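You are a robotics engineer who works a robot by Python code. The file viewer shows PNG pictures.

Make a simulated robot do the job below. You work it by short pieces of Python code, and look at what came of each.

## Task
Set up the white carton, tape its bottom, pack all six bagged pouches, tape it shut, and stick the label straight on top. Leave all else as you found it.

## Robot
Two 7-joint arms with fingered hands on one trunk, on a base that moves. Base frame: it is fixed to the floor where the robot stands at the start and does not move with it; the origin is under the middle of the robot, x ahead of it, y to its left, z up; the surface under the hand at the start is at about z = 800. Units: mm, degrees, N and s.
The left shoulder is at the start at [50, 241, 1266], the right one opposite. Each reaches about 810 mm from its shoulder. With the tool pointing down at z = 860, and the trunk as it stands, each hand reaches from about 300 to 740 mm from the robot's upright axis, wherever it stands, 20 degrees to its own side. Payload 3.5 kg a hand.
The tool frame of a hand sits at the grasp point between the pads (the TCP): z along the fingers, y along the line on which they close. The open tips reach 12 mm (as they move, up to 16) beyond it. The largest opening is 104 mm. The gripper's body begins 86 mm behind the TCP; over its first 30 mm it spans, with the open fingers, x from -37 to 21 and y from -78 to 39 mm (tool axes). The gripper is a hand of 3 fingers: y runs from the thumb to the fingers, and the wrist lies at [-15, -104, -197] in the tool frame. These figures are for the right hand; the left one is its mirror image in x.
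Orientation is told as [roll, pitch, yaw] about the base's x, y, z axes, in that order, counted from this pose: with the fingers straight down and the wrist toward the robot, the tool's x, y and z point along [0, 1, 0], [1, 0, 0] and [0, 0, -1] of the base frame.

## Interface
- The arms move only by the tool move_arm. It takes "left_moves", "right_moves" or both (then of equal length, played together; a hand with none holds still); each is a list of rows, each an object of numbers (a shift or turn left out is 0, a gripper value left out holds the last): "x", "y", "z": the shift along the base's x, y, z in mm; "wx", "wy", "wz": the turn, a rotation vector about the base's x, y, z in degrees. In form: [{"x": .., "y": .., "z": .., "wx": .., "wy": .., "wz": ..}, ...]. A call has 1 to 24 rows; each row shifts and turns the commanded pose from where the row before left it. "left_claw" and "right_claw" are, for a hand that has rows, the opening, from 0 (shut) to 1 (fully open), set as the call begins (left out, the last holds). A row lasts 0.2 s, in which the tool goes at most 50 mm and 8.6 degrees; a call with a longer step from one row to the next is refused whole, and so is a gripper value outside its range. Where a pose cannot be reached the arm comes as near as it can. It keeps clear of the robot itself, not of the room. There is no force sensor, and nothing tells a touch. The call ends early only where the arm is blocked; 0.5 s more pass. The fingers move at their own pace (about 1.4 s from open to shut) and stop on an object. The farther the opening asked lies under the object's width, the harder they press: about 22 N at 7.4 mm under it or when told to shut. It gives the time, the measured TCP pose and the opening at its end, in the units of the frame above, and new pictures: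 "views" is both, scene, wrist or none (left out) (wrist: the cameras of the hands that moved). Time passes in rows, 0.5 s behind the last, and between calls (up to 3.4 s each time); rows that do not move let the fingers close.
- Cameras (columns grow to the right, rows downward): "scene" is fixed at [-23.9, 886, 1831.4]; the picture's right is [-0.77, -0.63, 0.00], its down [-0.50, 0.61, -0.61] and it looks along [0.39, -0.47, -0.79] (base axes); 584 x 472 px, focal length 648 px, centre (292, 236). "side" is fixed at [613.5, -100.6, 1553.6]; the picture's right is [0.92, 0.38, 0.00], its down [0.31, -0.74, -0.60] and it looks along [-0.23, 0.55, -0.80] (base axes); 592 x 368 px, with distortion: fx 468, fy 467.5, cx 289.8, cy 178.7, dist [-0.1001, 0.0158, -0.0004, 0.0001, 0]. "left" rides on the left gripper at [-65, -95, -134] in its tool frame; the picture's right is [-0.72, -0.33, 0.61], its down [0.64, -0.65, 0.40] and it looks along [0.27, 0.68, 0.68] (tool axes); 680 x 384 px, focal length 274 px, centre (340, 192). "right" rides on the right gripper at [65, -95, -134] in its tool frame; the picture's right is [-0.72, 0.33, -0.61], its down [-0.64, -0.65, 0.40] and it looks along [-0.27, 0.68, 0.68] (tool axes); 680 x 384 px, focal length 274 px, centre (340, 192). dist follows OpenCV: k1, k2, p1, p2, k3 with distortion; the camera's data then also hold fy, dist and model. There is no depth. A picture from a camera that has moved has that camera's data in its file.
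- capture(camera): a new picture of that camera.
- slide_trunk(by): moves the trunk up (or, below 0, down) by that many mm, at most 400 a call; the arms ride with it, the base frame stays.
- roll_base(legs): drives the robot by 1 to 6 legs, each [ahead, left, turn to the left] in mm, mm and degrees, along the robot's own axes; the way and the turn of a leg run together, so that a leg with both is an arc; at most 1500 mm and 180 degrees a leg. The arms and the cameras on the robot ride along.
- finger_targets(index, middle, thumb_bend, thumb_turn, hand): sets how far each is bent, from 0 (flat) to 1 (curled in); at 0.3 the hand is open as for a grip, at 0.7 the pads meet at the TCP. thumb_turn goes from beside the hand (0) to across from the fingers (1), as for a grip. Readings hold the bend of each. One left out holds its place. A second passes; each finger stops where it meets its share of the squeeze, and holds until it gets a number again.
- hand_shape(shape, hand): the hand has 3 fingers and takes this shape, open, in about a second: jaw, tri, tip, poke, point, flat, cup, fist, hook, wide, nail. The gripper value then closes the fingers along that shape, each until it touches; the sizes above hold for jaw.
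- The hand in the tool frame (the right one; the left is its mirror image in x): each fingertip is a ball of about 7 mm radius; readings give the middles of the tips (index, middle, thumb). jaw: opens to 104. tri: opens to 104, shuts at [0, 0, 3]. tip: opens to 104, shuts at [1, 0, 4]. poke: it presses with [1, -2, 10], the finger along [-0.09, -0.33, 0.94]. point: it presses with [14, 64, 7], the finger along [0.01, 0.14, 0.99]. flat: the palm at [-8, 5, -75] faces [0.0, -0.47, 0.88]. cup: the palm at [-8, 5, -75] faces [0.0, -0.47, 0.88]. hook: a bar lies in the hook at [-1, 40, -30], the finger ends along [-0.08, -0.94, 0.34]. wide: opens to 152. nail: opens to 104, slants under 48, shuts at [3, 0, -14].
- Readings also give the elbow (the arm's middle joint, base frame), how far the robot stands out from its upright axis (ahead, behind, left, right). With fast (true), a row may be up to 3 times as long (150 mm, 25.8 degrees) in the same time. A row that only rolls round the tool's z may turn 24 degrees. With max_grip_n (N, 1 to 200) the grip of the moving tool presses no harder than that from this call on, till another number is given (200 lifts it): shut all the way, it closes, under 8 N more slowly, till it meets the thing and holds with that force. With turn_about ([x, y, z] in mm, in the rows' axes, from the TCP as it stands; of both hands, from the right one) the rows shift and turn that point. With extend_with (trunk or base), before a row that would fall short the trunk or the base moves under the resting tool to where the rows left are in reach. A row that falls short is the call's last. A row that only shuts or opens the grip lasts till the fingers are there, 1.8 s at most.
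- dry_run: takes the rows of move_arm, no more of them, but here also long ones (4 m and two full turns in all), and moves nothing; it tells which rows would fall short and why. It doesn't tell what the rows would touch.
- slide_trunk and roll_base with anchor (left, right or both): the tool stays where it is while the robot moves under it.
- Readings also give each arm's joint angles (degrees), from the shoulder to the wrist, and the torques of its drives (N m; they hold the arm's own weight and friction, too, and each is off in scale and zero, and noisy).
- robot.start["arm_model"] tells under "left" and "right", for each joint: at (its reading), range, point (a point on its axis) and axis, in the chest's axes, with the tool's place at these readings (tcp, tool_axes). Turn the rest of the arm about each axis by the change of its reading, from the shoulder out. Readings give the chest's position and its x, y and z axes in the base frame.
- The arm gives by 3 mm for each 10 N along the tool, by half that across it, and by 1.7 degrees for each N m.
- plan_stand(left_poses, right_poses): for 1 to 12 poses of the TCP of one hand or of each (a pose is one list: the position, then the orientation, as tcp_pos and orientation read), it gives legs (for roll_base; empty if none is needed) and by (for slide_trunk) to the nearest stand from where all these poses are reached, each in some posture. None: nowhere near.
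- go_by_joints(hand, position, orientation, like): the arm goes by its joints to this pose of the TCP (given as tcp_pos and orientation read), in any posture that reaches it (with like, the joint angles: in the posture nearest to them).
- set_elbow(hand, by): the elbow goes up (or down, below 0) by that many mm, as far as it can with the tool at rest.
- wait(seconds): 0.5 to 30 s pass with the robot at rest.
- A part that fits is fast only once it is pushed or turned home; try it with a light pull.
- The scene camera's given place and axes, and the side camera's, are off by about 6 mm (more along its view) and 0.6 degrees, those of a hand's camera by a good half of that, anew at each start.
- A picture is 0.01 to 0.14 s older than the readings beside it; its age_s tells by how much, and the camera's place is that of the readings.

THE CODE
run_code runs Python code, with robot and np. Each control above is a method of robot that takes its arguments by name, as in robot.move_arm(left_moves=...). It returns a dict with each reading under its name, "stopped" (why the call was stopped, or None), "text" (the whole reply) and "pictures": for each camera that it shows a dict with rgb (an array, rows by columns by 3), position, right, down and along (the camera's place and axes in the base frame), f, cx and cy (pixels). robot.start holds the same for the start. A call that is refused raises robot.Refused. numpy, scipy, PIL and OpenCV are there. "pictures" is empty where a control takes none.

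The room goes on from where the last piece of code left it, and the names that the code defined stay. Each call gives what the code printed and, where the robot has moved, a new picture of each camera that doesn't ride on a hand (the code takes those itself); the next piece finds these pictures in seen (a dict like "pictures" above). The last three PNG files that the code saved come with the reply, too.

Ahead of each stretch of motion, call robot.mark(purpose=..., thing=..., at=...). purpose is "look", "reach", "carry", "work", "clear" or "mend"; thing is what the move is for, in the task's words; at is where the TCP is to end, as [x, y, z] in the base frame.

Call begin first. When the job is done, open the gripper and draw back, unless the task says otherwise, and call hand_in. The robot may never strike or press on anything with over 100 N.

Request:
begin()

```text
The code runs in /workdir/runs/start0.
clock: 0.0
left_tcp_pos: [362.9, 436.5, 982.7]
left_orientation: [0.1, 0.0, 0.0]
left_finger_gap: 103.5
left_shape: jaw
left_bend: [0.3, 0.3, 0.3, 0.97]
left_fingertips: [[-6.1, 58.3, 2.9], [11.0, 59.1, 4.4], [-0.5, -59.3, 1.8]]
left_joint angles: [-14.6, 43.6, 32.6, 127.5, 51.2, -81.4, 6.4]
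left_joint torques: [3.23, 9.07, 4.67, 3.21, 0.01, 0.54, -0.03]
left_elbow: [4.5, 460.0, 1059.7]
right_tcp_pos: [407.2, 41.5, 1022.6]
right_orientation: [0.0, 0.0, 0.0]
right_finger_gap: 103.7
right_shape: jaw
right_bend: [0.3, 0.3, 0.3, 0.97]
right_fingertips: [[5.1, 57.7, 3.3], [-11.1, 58.8, 4.3], [-0.2, -59.1, 1.9]]
right_joint angles: [77.5, 6.9, -83.8, 112.5, -142.1, 106.1, -85.4]
right_joint torques: [12.79, -1.44, 5.1, 1.15, -0.56, 0.05, 0.08]
right_elbow: [341.9, -250.5, 1177.3]
trunk travel left (down, up): [-362.0, 393.0]
robot x, y, heading: [-1.4, 1.0, 0.3]
stands out: [484.0, 240.0, 531.0, 309.0]
chest position: [29.8, 0.7, 1268.3]
chest axes: [[0.9965, 0.0, -0.0835], [0.0, 1.0, 0.0], [0.0835, 0.0, 0.9965]]
at 0 s; pictures: scene, side
```

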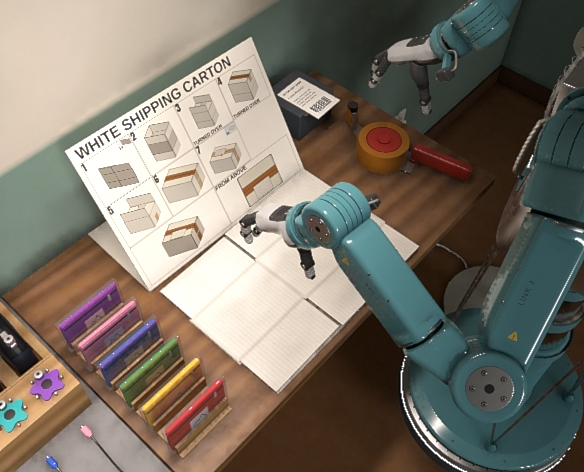

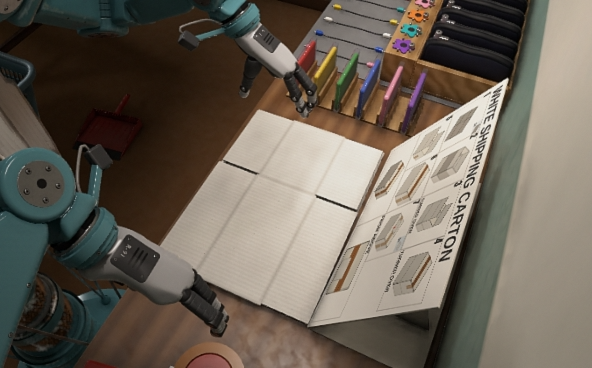

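```python
from PIL import Image
import cv2
print(robot.start.keys())
P={}
for c in ['scene','side','left','right']:
    r=robot.capture(camera=c)
    P[c]=r['pictures'][c]
    print(c,{k:v for k,v in P[c].items() if k!='rgb'})
def save(img,name,s=1,crop=None):
    if isinstance(img,dict): img=img['rgb']
    im=Image.fromarray(np.asarray(img).astype(np.uint8))
    if crop: im=im.crop(crop)
    if s!=1: im=im.resize((int(im.width*s),int(im.height*s)),Image.LANCZOS)
    im.save(name)
save(P['scene'],'a.png',5,(50,20,330,300))
save(P['left'],'b.png',2)
save(P['right'],'c.png',2)
print(robot.start['arm_model'])
```

```text
dict_keys(['stopped', 'text', 'clock', 'left_tcp_pos', 'left_orientation', 'left_finger_gap', 'left_shape', 'left_bend', 'left_fingertips', 'left_joint angles', 'left_joint torques', 'left_elbow', 'right_tcp_pos', 'right_orientation', 'right_finger_gap', 'right_shape', 'right_bend', 'right_fingertips', 'right_joint angles', 'right_joint torques', 'right_elbow', 'trunk travel left (down, up)', 'robot x, y, heading', 'stands out', 'chest position', 'chest axes', 'pictures', 'arm_model'])
scene {'position': array([ -23.9,  886. , 1831.4]), 'right': array([-0.774 , -0.6331,  0.    ]), 'down': array([-0.5025,  0.6143, -0.6084]), 'along': array([ 0.3852, -0.4709, -0.7936]), 'f': 648.4, 'cx': 292.0, 'cy': 236.0, 'age_s': 0.028}
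side {'position': array([ 613.5, -100.6, 1553.6]), 'right': array([0.9242, 0.3818, 0.    ]), 'down': array([ 0.3065, -0.7419, -0.5964]), 'along': array([-0.2277,  0.5512, -0.8027]), 'f': 468.0, 'cx': 289.8, 'cy': 178.7, 'fy': 467.5, 'dist': array([-1.001e-01,  1.580e-02, -4.000e-04,  1.000e-04,  0.000e+00]), 'model': 'radial', 'age_s': 0.034}
left {'position': array([ 265.8,  370.1, 1114.8]), 'right': array([-0.3247, -0.7188, -0.6147]), 'down': array([-0.6535,  0.6404, -0.4035]), 'along': array([ 0.6837,  0.2707, -0.6777]), 'f': 274.0, 'cx': 340.0, 'cy': 192.0, 'age_s': 0.045}
right {'position': array([ 312.8,  106.8, 1156.3]), 'right': array([ 0.3268, -0.719 ,  0.6134]), 'down': array([-0.6526, -0.641 , -0.4038]), 'along': array([ 0.6836, -0.2684, -0.6788]), 'f': 274.0, 'cx': 340.0, 'cy': 192.0, 'age_s': 0.029}
{'left': {'at': [-14.6, 43.63, 32.58, 127.48, 51.18, -81.39, 6.42], 'range': [[-66.0, 170.0], [-23.0, 147.0], [-147.0, 147.0], [2.0, 144.0], [-164.0, 164.0], [-115.0, 115.0], [-172.0, 172.0]], 'point': [[20.0, 173.5, 0.0], [20.0, 240.5, 0.0], [3.5, 302.9, -63.4], [-8.9, 459.8, -207.0], [77.0, 472.5, -172.1], [234.6, 451.6, -69.3], [271.2, 451.6, -110.3]], 'axis': [[0.0, -1.0, 0.0], [0.9677, 0.0, -0.252], [0.1824, -0.69, 0.7005], [0.3746, -0.6099, -0.6983], [-0.8324, 0.1105, -0.543], [-0.0834, -0.9937, -0.0744], [-0.6664, 0.0001, 0.7456]], 'slides': [False, False, False, False, False, False, False], 'tcp': [355.1, 436.5, -257.1], 'tool_axes': [[0.0, 1.0, 0.0], [0.9965, 0.0, 0.0834], [0.0834, 0.0, -0.9965]]}, 'right': {'at': [77.45, 6.89, -83.81, 112.52, -142.08, 106.1, -85.39], 'range': [[-66.0, 170.0], [-23.0, 147.0], [-147.0, 147.0], [2.0, 144.0], [-164.0, 164.0], [-115.0, 115.0], [-172.0, 172.0]], 'point': [[20.0, -173.5, 0.0], [20.0, -240.5, 0.0], [107.7, -251.4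, -19.5], [316.3, -248.4, -62.8], [322.0, -155.4, -53.7], [276.2, 25.9, -24.2], [312.8, 26.0, -65.3]], 'axis': [[0.0, -1.0, 0.0], [-0.2173, 0.0, -0.9761], [0.9691, -0.12, -0.2157], [0.2034, -0.107, 0.9732], [-0.2419, 0.9577, 0.1558], [-0.7435, -0.0798, -0.6639], [0.666, 0.0001, -0.7459]], 'slides': [False, False, False, False, False, False, False], 'tcp': [396.7, 41.1, -212.1], 'tool_axes': [[0.0003, 1.0, 0.0005], [0.9965, -0.0004, 0.083], [0.083, 0.0004, -0.9965]]}}
at 0 s; pictures: a.png, b.png, c.png
```

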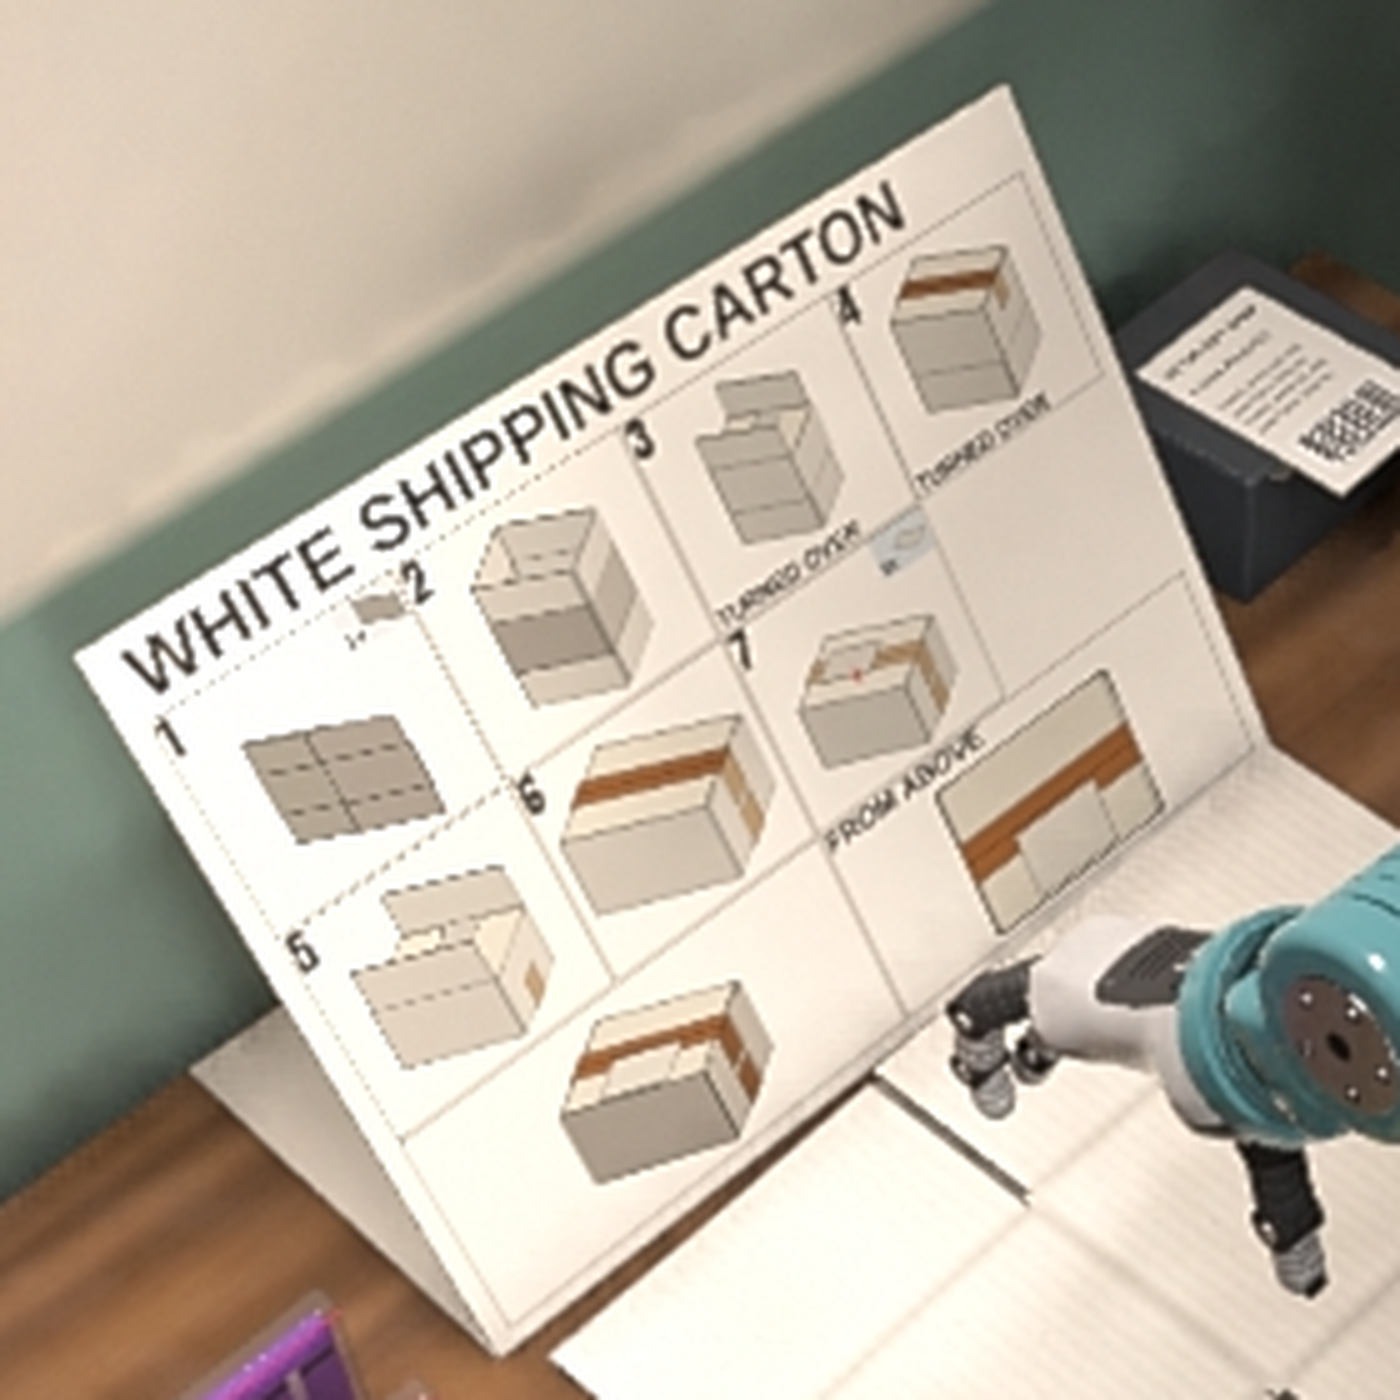

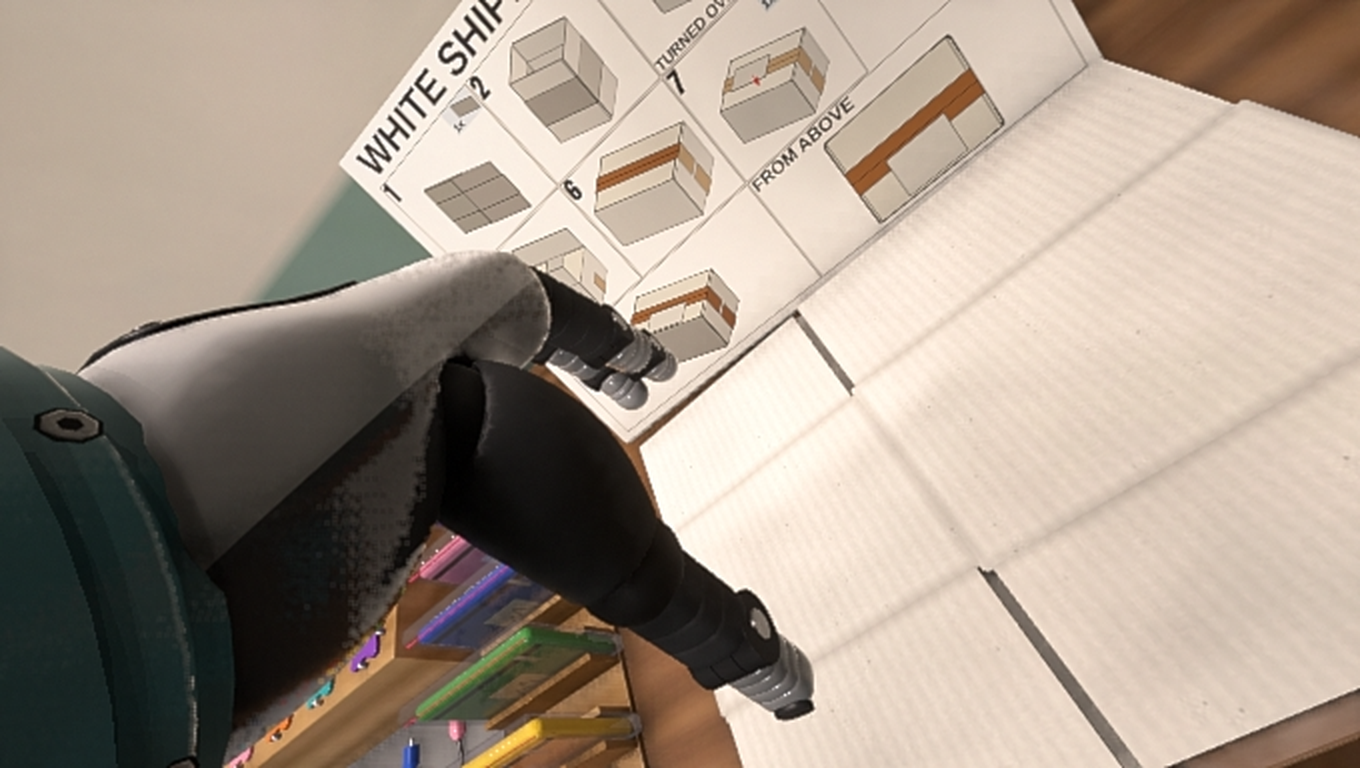

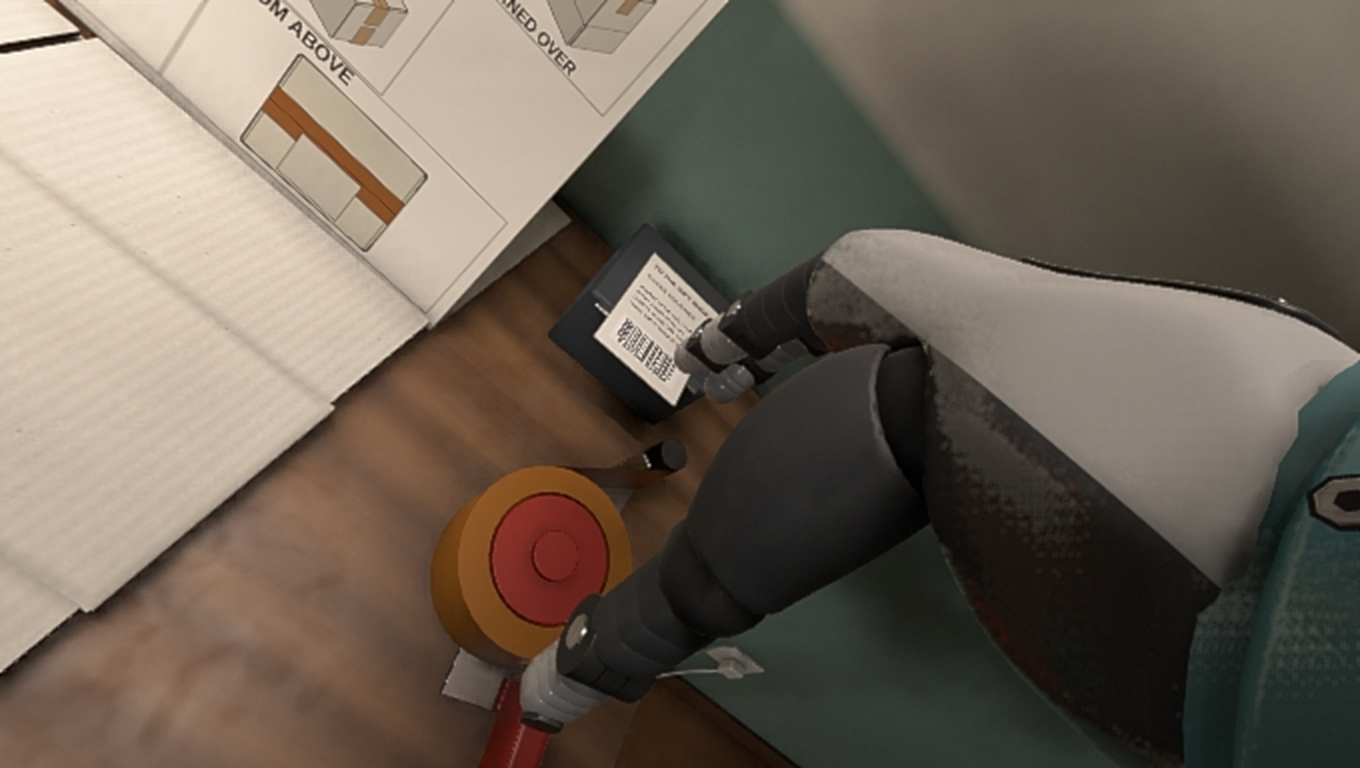

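```python
save(P['scene'],'a.png',5,(140,150,430,400))
save(P['scene'],'b.png',6,(260,50,500,230))
save(P['side'],'c.png',4,(140,20,520,368))
```

```text
at 0 s; pictures: a.png, b.png, c.png
```

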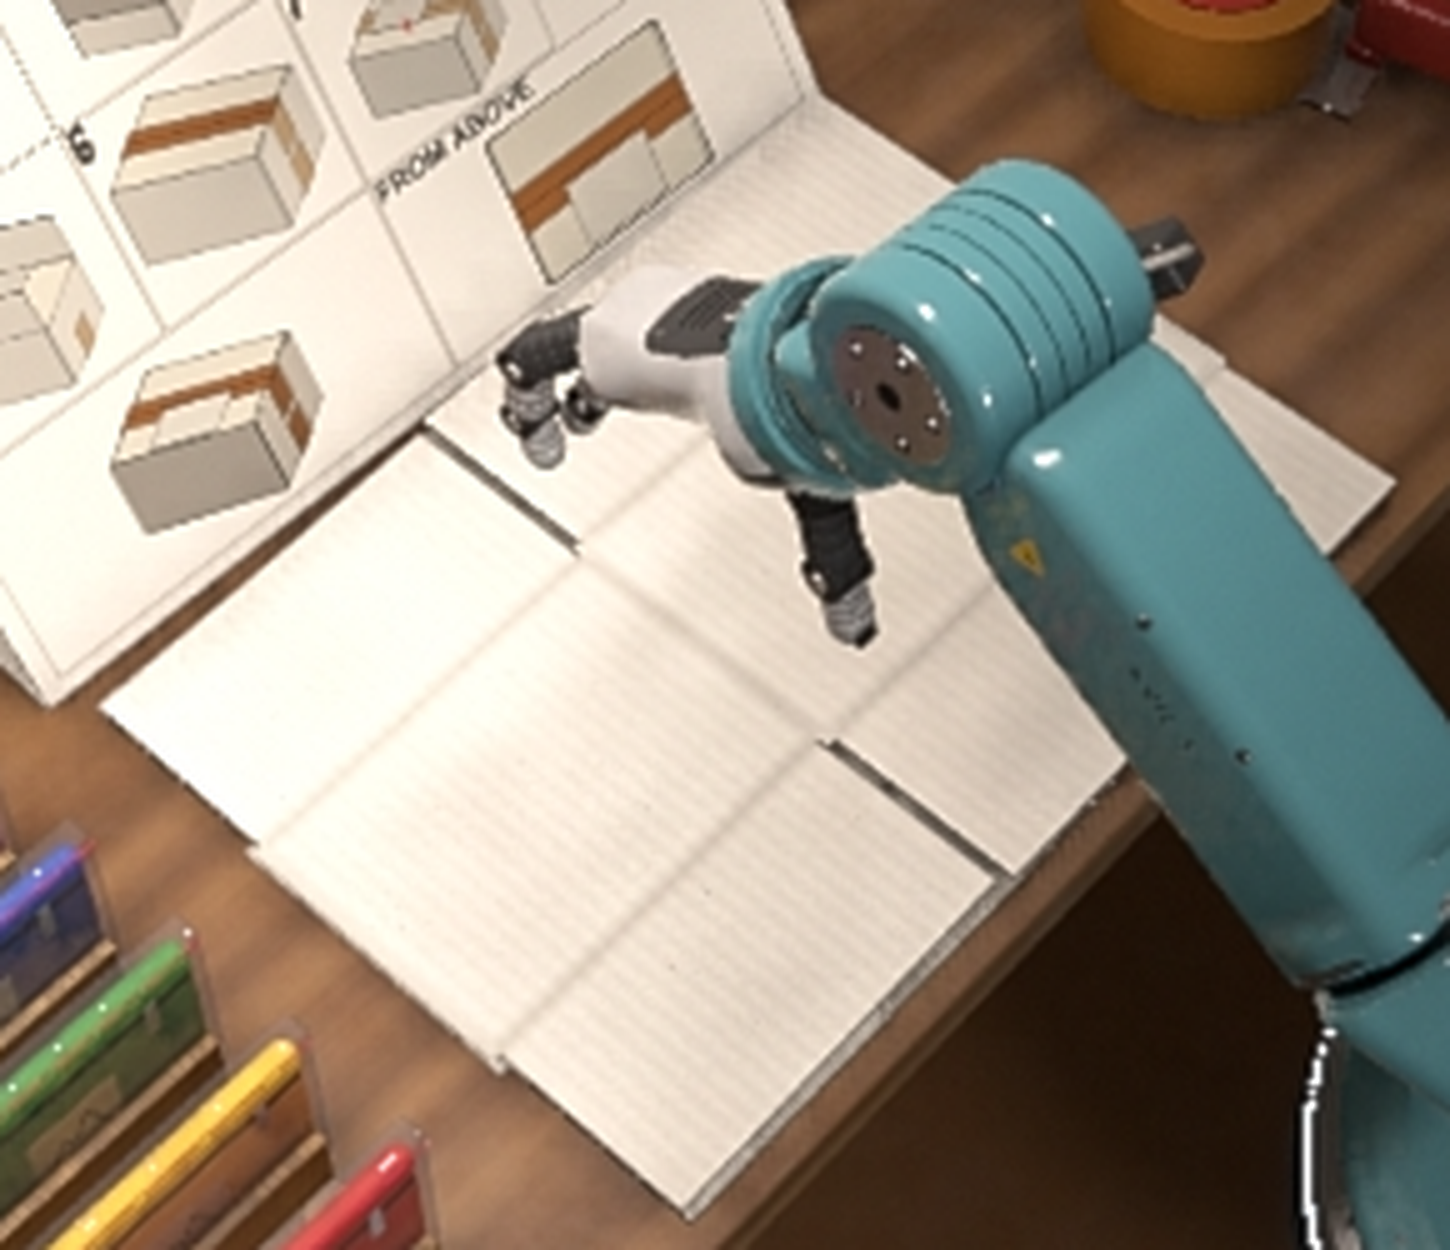

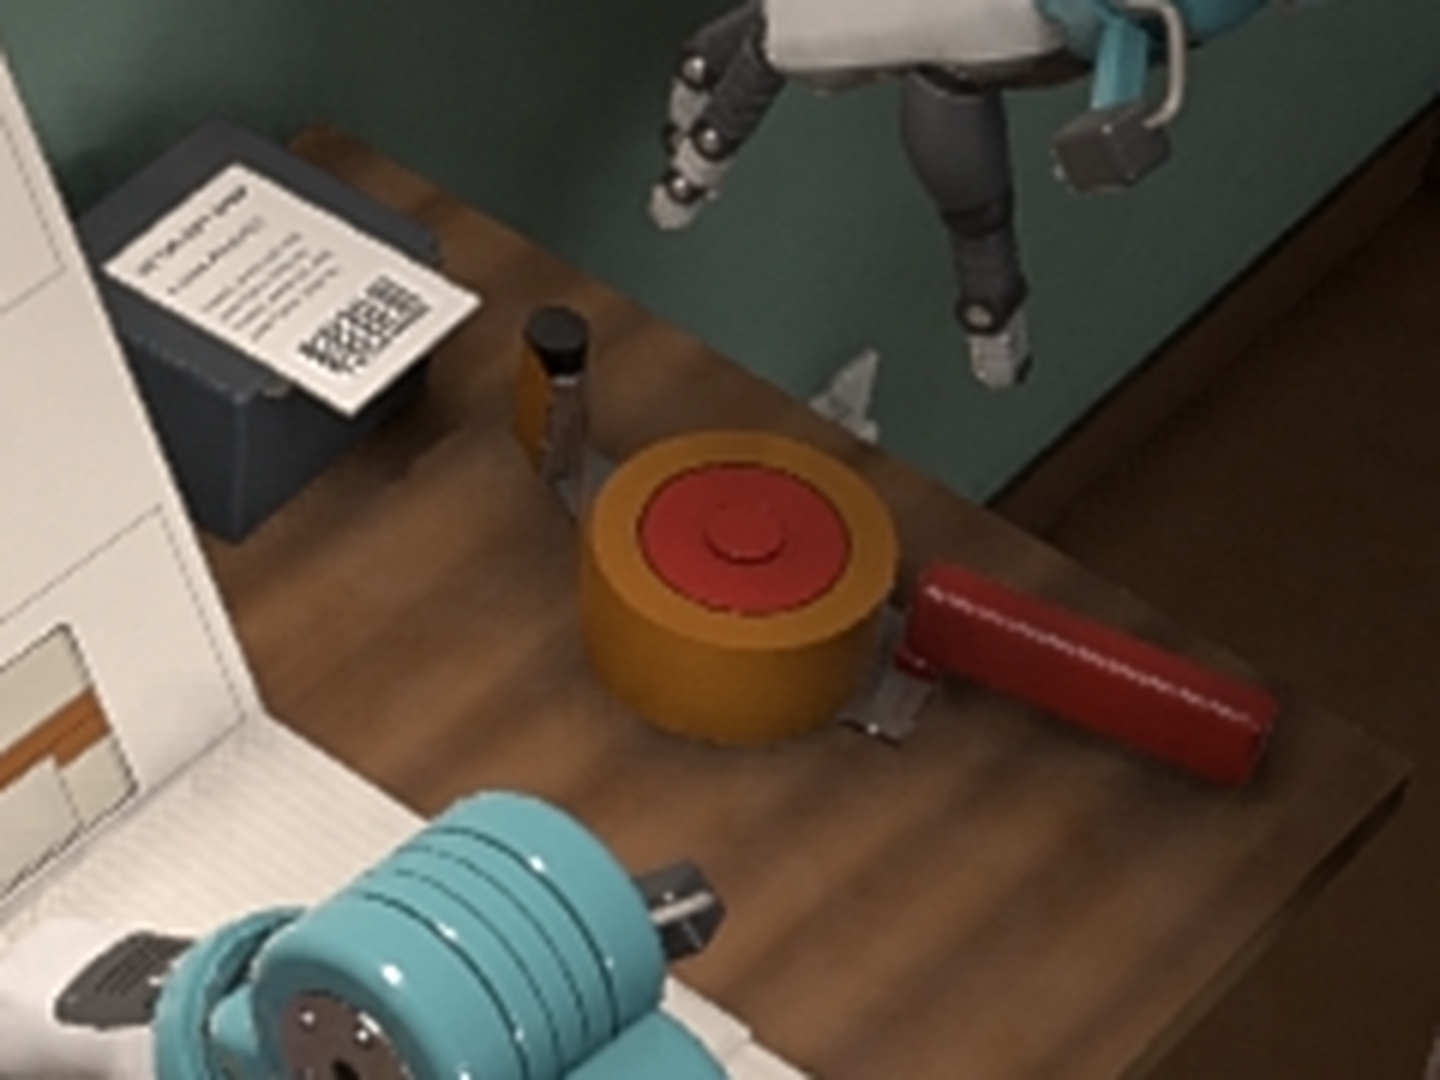

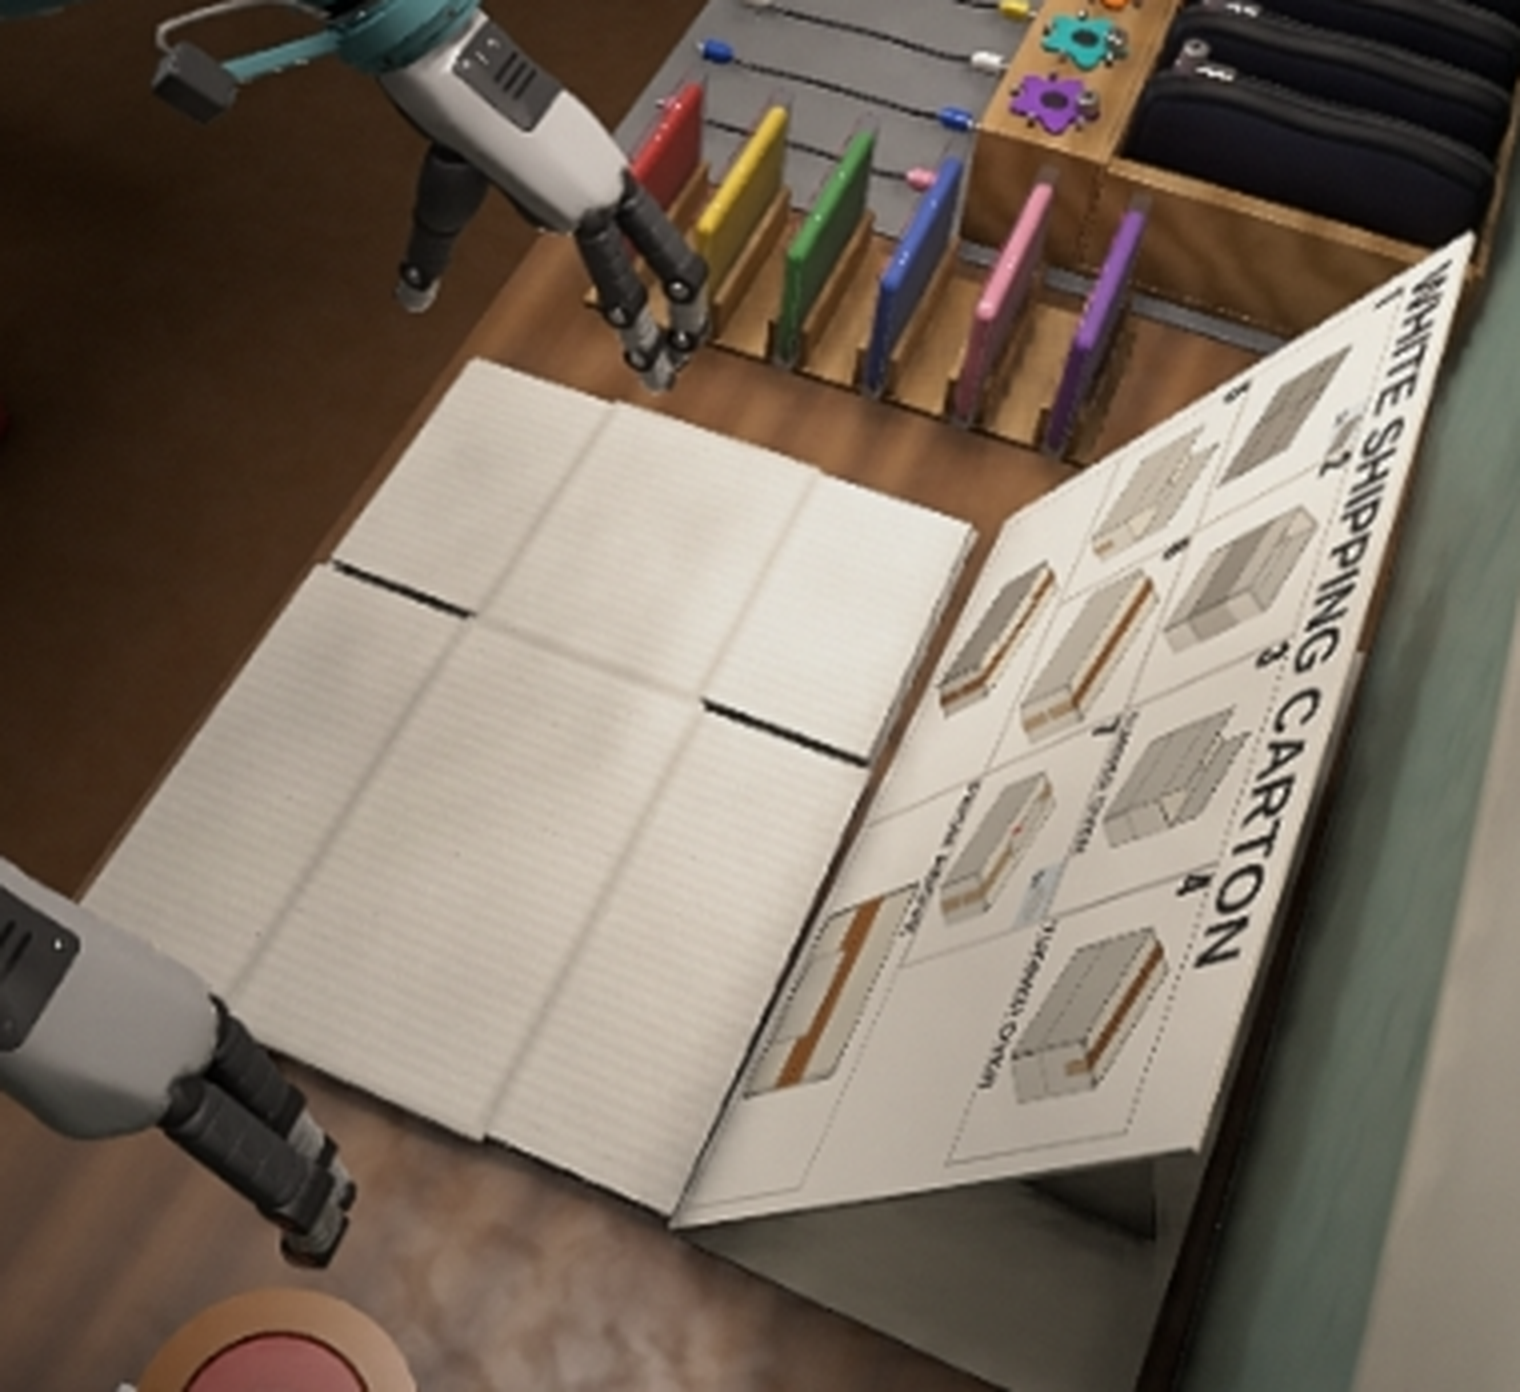

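```python
np.set_printoptions(precision=1,suppress=True,linewidth=150)
def ray(p,u,v):
    if 'dist' in p:
        K=np.array([[p['f'],0,p['cx']],[0,p['fy'],p['cy']],[0,0,1]])
        x,y=cv2.undistortPoints(np.array([[[u,v]]],float),K,np.array(p['dist']))[0,0]
    else:
        x=(u-p['cx'])/p['f'];y=(v-p['cy'])/p['f']
    d=np.array(p['along'])+x*np.array(p['right'])+y*np.array(p['down'])
    return np.array(p['position'],float),d/np.linalg.norm(d)
def onz(p,u,v,z):
    o,d=ray(p,u,v);return o+d*(z-o[2])/d[2]
def onplane(p,u,v,p0,n):
    o,d=ray(p,u,v);n=np.array(n,float);return o+d*((np.array(p0)-o)@n)/(d@n)
def tri(*obs):
    A=np.zeros((3,3));b=np.zeros(3);R=[]
    for p,u,v in obs:
        o,d=ray(p,u,v);M=np.eye(3)-np.outer(d,d);A+=M;b+=M@o;R.append((o,M))
    x=np.linalg.solve(A,b)
    return x,np.array([np.linalg.norm(M@(x-o)) for o,M in R])
def proj(p,X):
    X=np.array(X,float)-np.array(p['position'])
    z=X@np.array(p['along']);x=X@np.array(p['right'])/z;y=X@np.array(p['down'])/z
    if 'dist' in p:
        k1,k2,p1,p2,k3=p['dist'];r2=x*x+y*y;s=1+k1*r2+k2*r2*r2
        x,y=x*s+2*p1*x*y+p2*(r2+2*x*x),y*s+p1*(r2+2*y*y)+2*p2*x*y
        return np.stack([p['f']*x+p['cx'],p['fy']*y+p['cy']],-1)
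    return np.stack([p['f']*x+p['cx'],p['f']*y+p['cy']],-1)
sc=lambda x,y:(P['scene'],140+x/5,150+y/5)
sd=lambda x,y:(P['side'],140+x/4,20+y/4)
L=lambda x,y:(P['left'],x/2,y/2)
Rr=lambda x,y:(P['right'],x/2,y/2)
pts={
'near-left corner':[sc(688,1208),sd(474,358)],
'near crease left':[sc(500,1062),sd(617,402)],
'far crease left':[sc(250,850),sd(820,468)],
'far-left corner':[sc(100,706),sd(972,522),L(640,447)],
'near slot inner':[sc(828,742),sd(472,614),L(985,570)],
'far slot inner':[sc(580,551),sd(705,704),L(852,392)],
'far slot outer':[sc(427,425),sd(868,764),L(797,313)],
'near slot outer':[sc(1003,878),sd(333,565)],
'far-right corner':[sc(820,95),sd(672,1214),L(1105,60),Rr(428,325)],
'far crease right':[sd(484,1138),L(1243,100),Rr(333,406)],
'near crease right':[sc(1224,358),Rr(92,610)],
'board bl':[sc(50,706),sd(1004,520),L(628,443)],
}
for k,o in pts.items():
    x,e=tri(*o);print(k,x,e,[onz(*q,806)[:2] for q in o])
print('near right',onz(*sc(1395,482),806))
print('board top l',tri((P['scene'],50+75/5,20+655/5),sd(1470,232),L(340,163)))
print('board top r',tri((P['scene'],50+1005/5,20+85/5),sd(1197,1150)))
sb=lambda x,y:(P['scene'],260+x/6,50+y/6)
print('table corner',onz(*sb(1412,768),800),onz(*sb(315,122),800),onz(*sc(720,1250),800),onz(*sc(1450,465),800))
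print('roll top',tri(sb(745,528),Rr(556,555)))
print('roller top',tri(sb(556,326),Rr(671,455)))
print('label',tri(sb(352,414),Rr(595,336)),tri(sb(481,298),Rr(674,405)),tri(sb(104,268),Rr(654,253)))
```

```text
near-left corner [274.5 551.9 823.6] [4.5 4.5] [array([283.6, 548.3]), array([262.7, 564.8])]
near crease left [358.7 551.9 822.5] [4.1 4.1] [array([368.8, 548.4]), array([349.6, 563.8])]
far crease left [477.8 547.2 826.9] [7.3 7.3] [array([495.4, 543.1]), array([468. , 560.4])]
far-left corner [557.2 544.1 819.9] [14.9  2.7 12.7] [array([582.6, 534.6]), array([553.6, 555.2]), array([553.3, 550.5])]
near slot inner [344.4 388.7 828.4] [8.6 2.8 9.3] [array([361.9, 374.5]), array([337.5, 400.4]), array([340.9, 393.6])]
far slot inner [468.5 383.6 824.2] [12.1  1.6 11.9] [array([490.4, 367.4]), array([464.8, 393.7]), array([467.4, 389.3])]
far slot outer [551.2 378.6 824.9] [14.6  1.2 13.9] [array([578.2, 359.7]), array([548.5, 390.8]), array([551.1, 384.1])]
near slot outer [269.6 388.8 826.8] [1.8 1.8] [array([277.2, 379.6]), array([258.2, 401.9])]
far-right corner [541.2 148.6 822.2] [18.5  2.7 11.   9.7] [array([569.4, 119.7]), array([541.3, 151.8]), array([541.7, 145.8]), array([543.3, 156.9])]
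far crease right [456.1 153.1 812.4] [3.4 2.8 4.8] [array([457. , 152.3]), array([459.1, 145.6]), array([458.4, 158.9])]
near crease right [331.3 158.  846.1] [5.7 5.7] [array([351.5, 130. ]), array([327.7, 162.4])]
board bl [572.4 554.9 817.1] [15.5  3.2 12.8] [array([597. , 546.4]), array([568.8, 563.1]), array([565.9, 560.1])]
near right [264.  139.2 806. ]
board top l (array([ 724. ,  545.9, 1071.9]), array([15.4,  5.5, 12. ]))
board top r (array([ 693.2,  126.2, 1087.3]), array([3.7, 3.7]))
table corner [ 237.6 -124.8  800. ] [ 766.6 -161.1  800. ] [267.5 551.  800. ] [253.3 113.9 800. ]
roll top (array([429.9,  25.5, 905.7]), array([8.6, 8.6]))
roller top (array([545. , -23.9, 887.7]), array([13.8, 13.8]))
label (array([568.2,  67.7, 899.4]), array([11.6, 11.6])) (array([567. ,  -4.4, 902.1]), array([12.9, 12.9])) (array([685.5,  65.3, 895.9]), array([14.1, 14.1]))
at 0 s; pictures: none, as the robot has not moved
```

```python
from scipy.spatial.transform import Rotation as Rot
from PIL import ImageDraw
R0=np.array([[0,1,0],[1,0,0],[0,0,-1]],float).T
def Rof(o): return Rot.from_euler('xyz',o,degrees=True).as_matrix()@R0
def oof(R): return Rot.from_matrix(R@R0.T).as_euler('xyz',degrees=True)
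def tips(r,h): return np.array(r[h+'_tcp_pos'])+np.array(r[h+'_fingertips'])@Rof(r[h+'_orientation']).T
def zoom(p,crop,s,pts=None,lines=None,grid=None,gamma=1):
    a=np.asarray(p['rgb'])
    if gamma!=1: a=(255*(a/255.)**gamma)
    im=Image.fromarray(a.astype(np.uint8)).crop(crop);im=im.resize((int(im.width*s),int(im.height*s)),Image.BICUBIC)
    d=ImageDraw.Draw(im)
    f=lambda X:tuple((proj(p,X)-np.array(crop[:2]))*s)
    if grid:
        for u in range((crop[0]//grid+1)*grid,crop[2],grid):
            d.line([((u-crop[0])*s,0),((u-crop[0])*s,8)],fill=(0,255,255));d.text(((u-crop[0])*s+2,8),str(u),fill=(0,255,255))
        for v in range((crop[1]//grid+1)*grid,crop[3],grid):
            d.line([(0,(v-crop[1])*s),(8,(v-crop[1])*s)],fill=(0,255,255));d.text((10,(v-crop[1])*s-5),str(v),fill=(0,255,255))
    for X in (pts if pts is not None else []):
        if (np.array(X)-p['position'])@p['along']<5: continue
        x,y=f(X);d.line([(x-5,y),(x+5,y)],fill=(0,255,0));d.line([(x,y-5),(x,y+5)],fill=(0,255,0))
    for l in (lines or []):
        for a,b in zip(l[:-1],l[1:]):
            q=[np.array(a)+(np.array(b)-np.array(a))*t for t in np.linspace(0,1,8)]
            q=[X for X in q if (X-p['position'])@p['along']>10]
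            if len(q)>1: d.line([f(X) for X in q],fill=(255,0,255))
    return im
def tile(ims,cols=2):
    w=max(i.width for i in ims);h=max(i.height for i in ims);rows=(len(ims)+cols-1)//cols
    o=Image.new('RGB',(w*cols,h*rows))
    for k,i in enumerate(ims):o.paste(i,((k%cols)*w,(k//cols)*h))
    return o
S0=robot.start
T=np.vstack([tips(S0,'left'),tips(S0,'right')]);print(T)
for c in P: print(c,proj(P[c],T))
tile([zoom(P['scene'],(230,200,330,290),7,T),zoom(P['scene'],(355,40,455,130),7,T),zoom(P['side'],(225,45,325,135),7,T),zoom(P['side'],(160,270,260,360),7,T)]).save('a.png')
tile([zoom(P['left'],(260,140,360,230),7,T),zoom(P['left'],(330,285,430,375),7,T),zoom(P['right'],(320,140,420,230),7,T),zoom(P['right'],(230,285,330,375),7,T)]).save('b.png')
zoom(P['right'],(200,100,400,384),5,gamma=0.6).save('c.png')
```

```text
[[ 421.2  430.4  979.8]
 [ 422.   447.5  978.3]
 [ 303.6  436.   980.9]
 [ 464.9   46.6 1019.3]
 [ 466.    30.4 1018.3]
 [ 348.1   41.3 1020.7]]
scene [[257.8 244.9]
 [250.5 251.7]
 [312.1 284.9]
 [372.8  94.9]
 [377.2  90.7]
 [427.1 119.6]]
side [[304.5 113.9]
 [308.5 108.1]
 [243.8  93.3]
 [220.8 318. ]
 [215.4 331. ]
 [134.5 285.2]]
left [[  326.2   181.2]
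 [  312.1   195.2]
 [  386.2   337.8]
 [  888.1  -530.6]
 [  932.3  -576.6]
 [ 2701.4 -1806.7]]
right [[ -441.9  -337.5]
 [ -498.9  -381.7]
 [-3557.6 -1314. ]
 [  351.5   185.1]
 [  365.5   197.9]
 [  289.7   343. ]]
at 0 s; pictures: a.png, b.png, c.png
```

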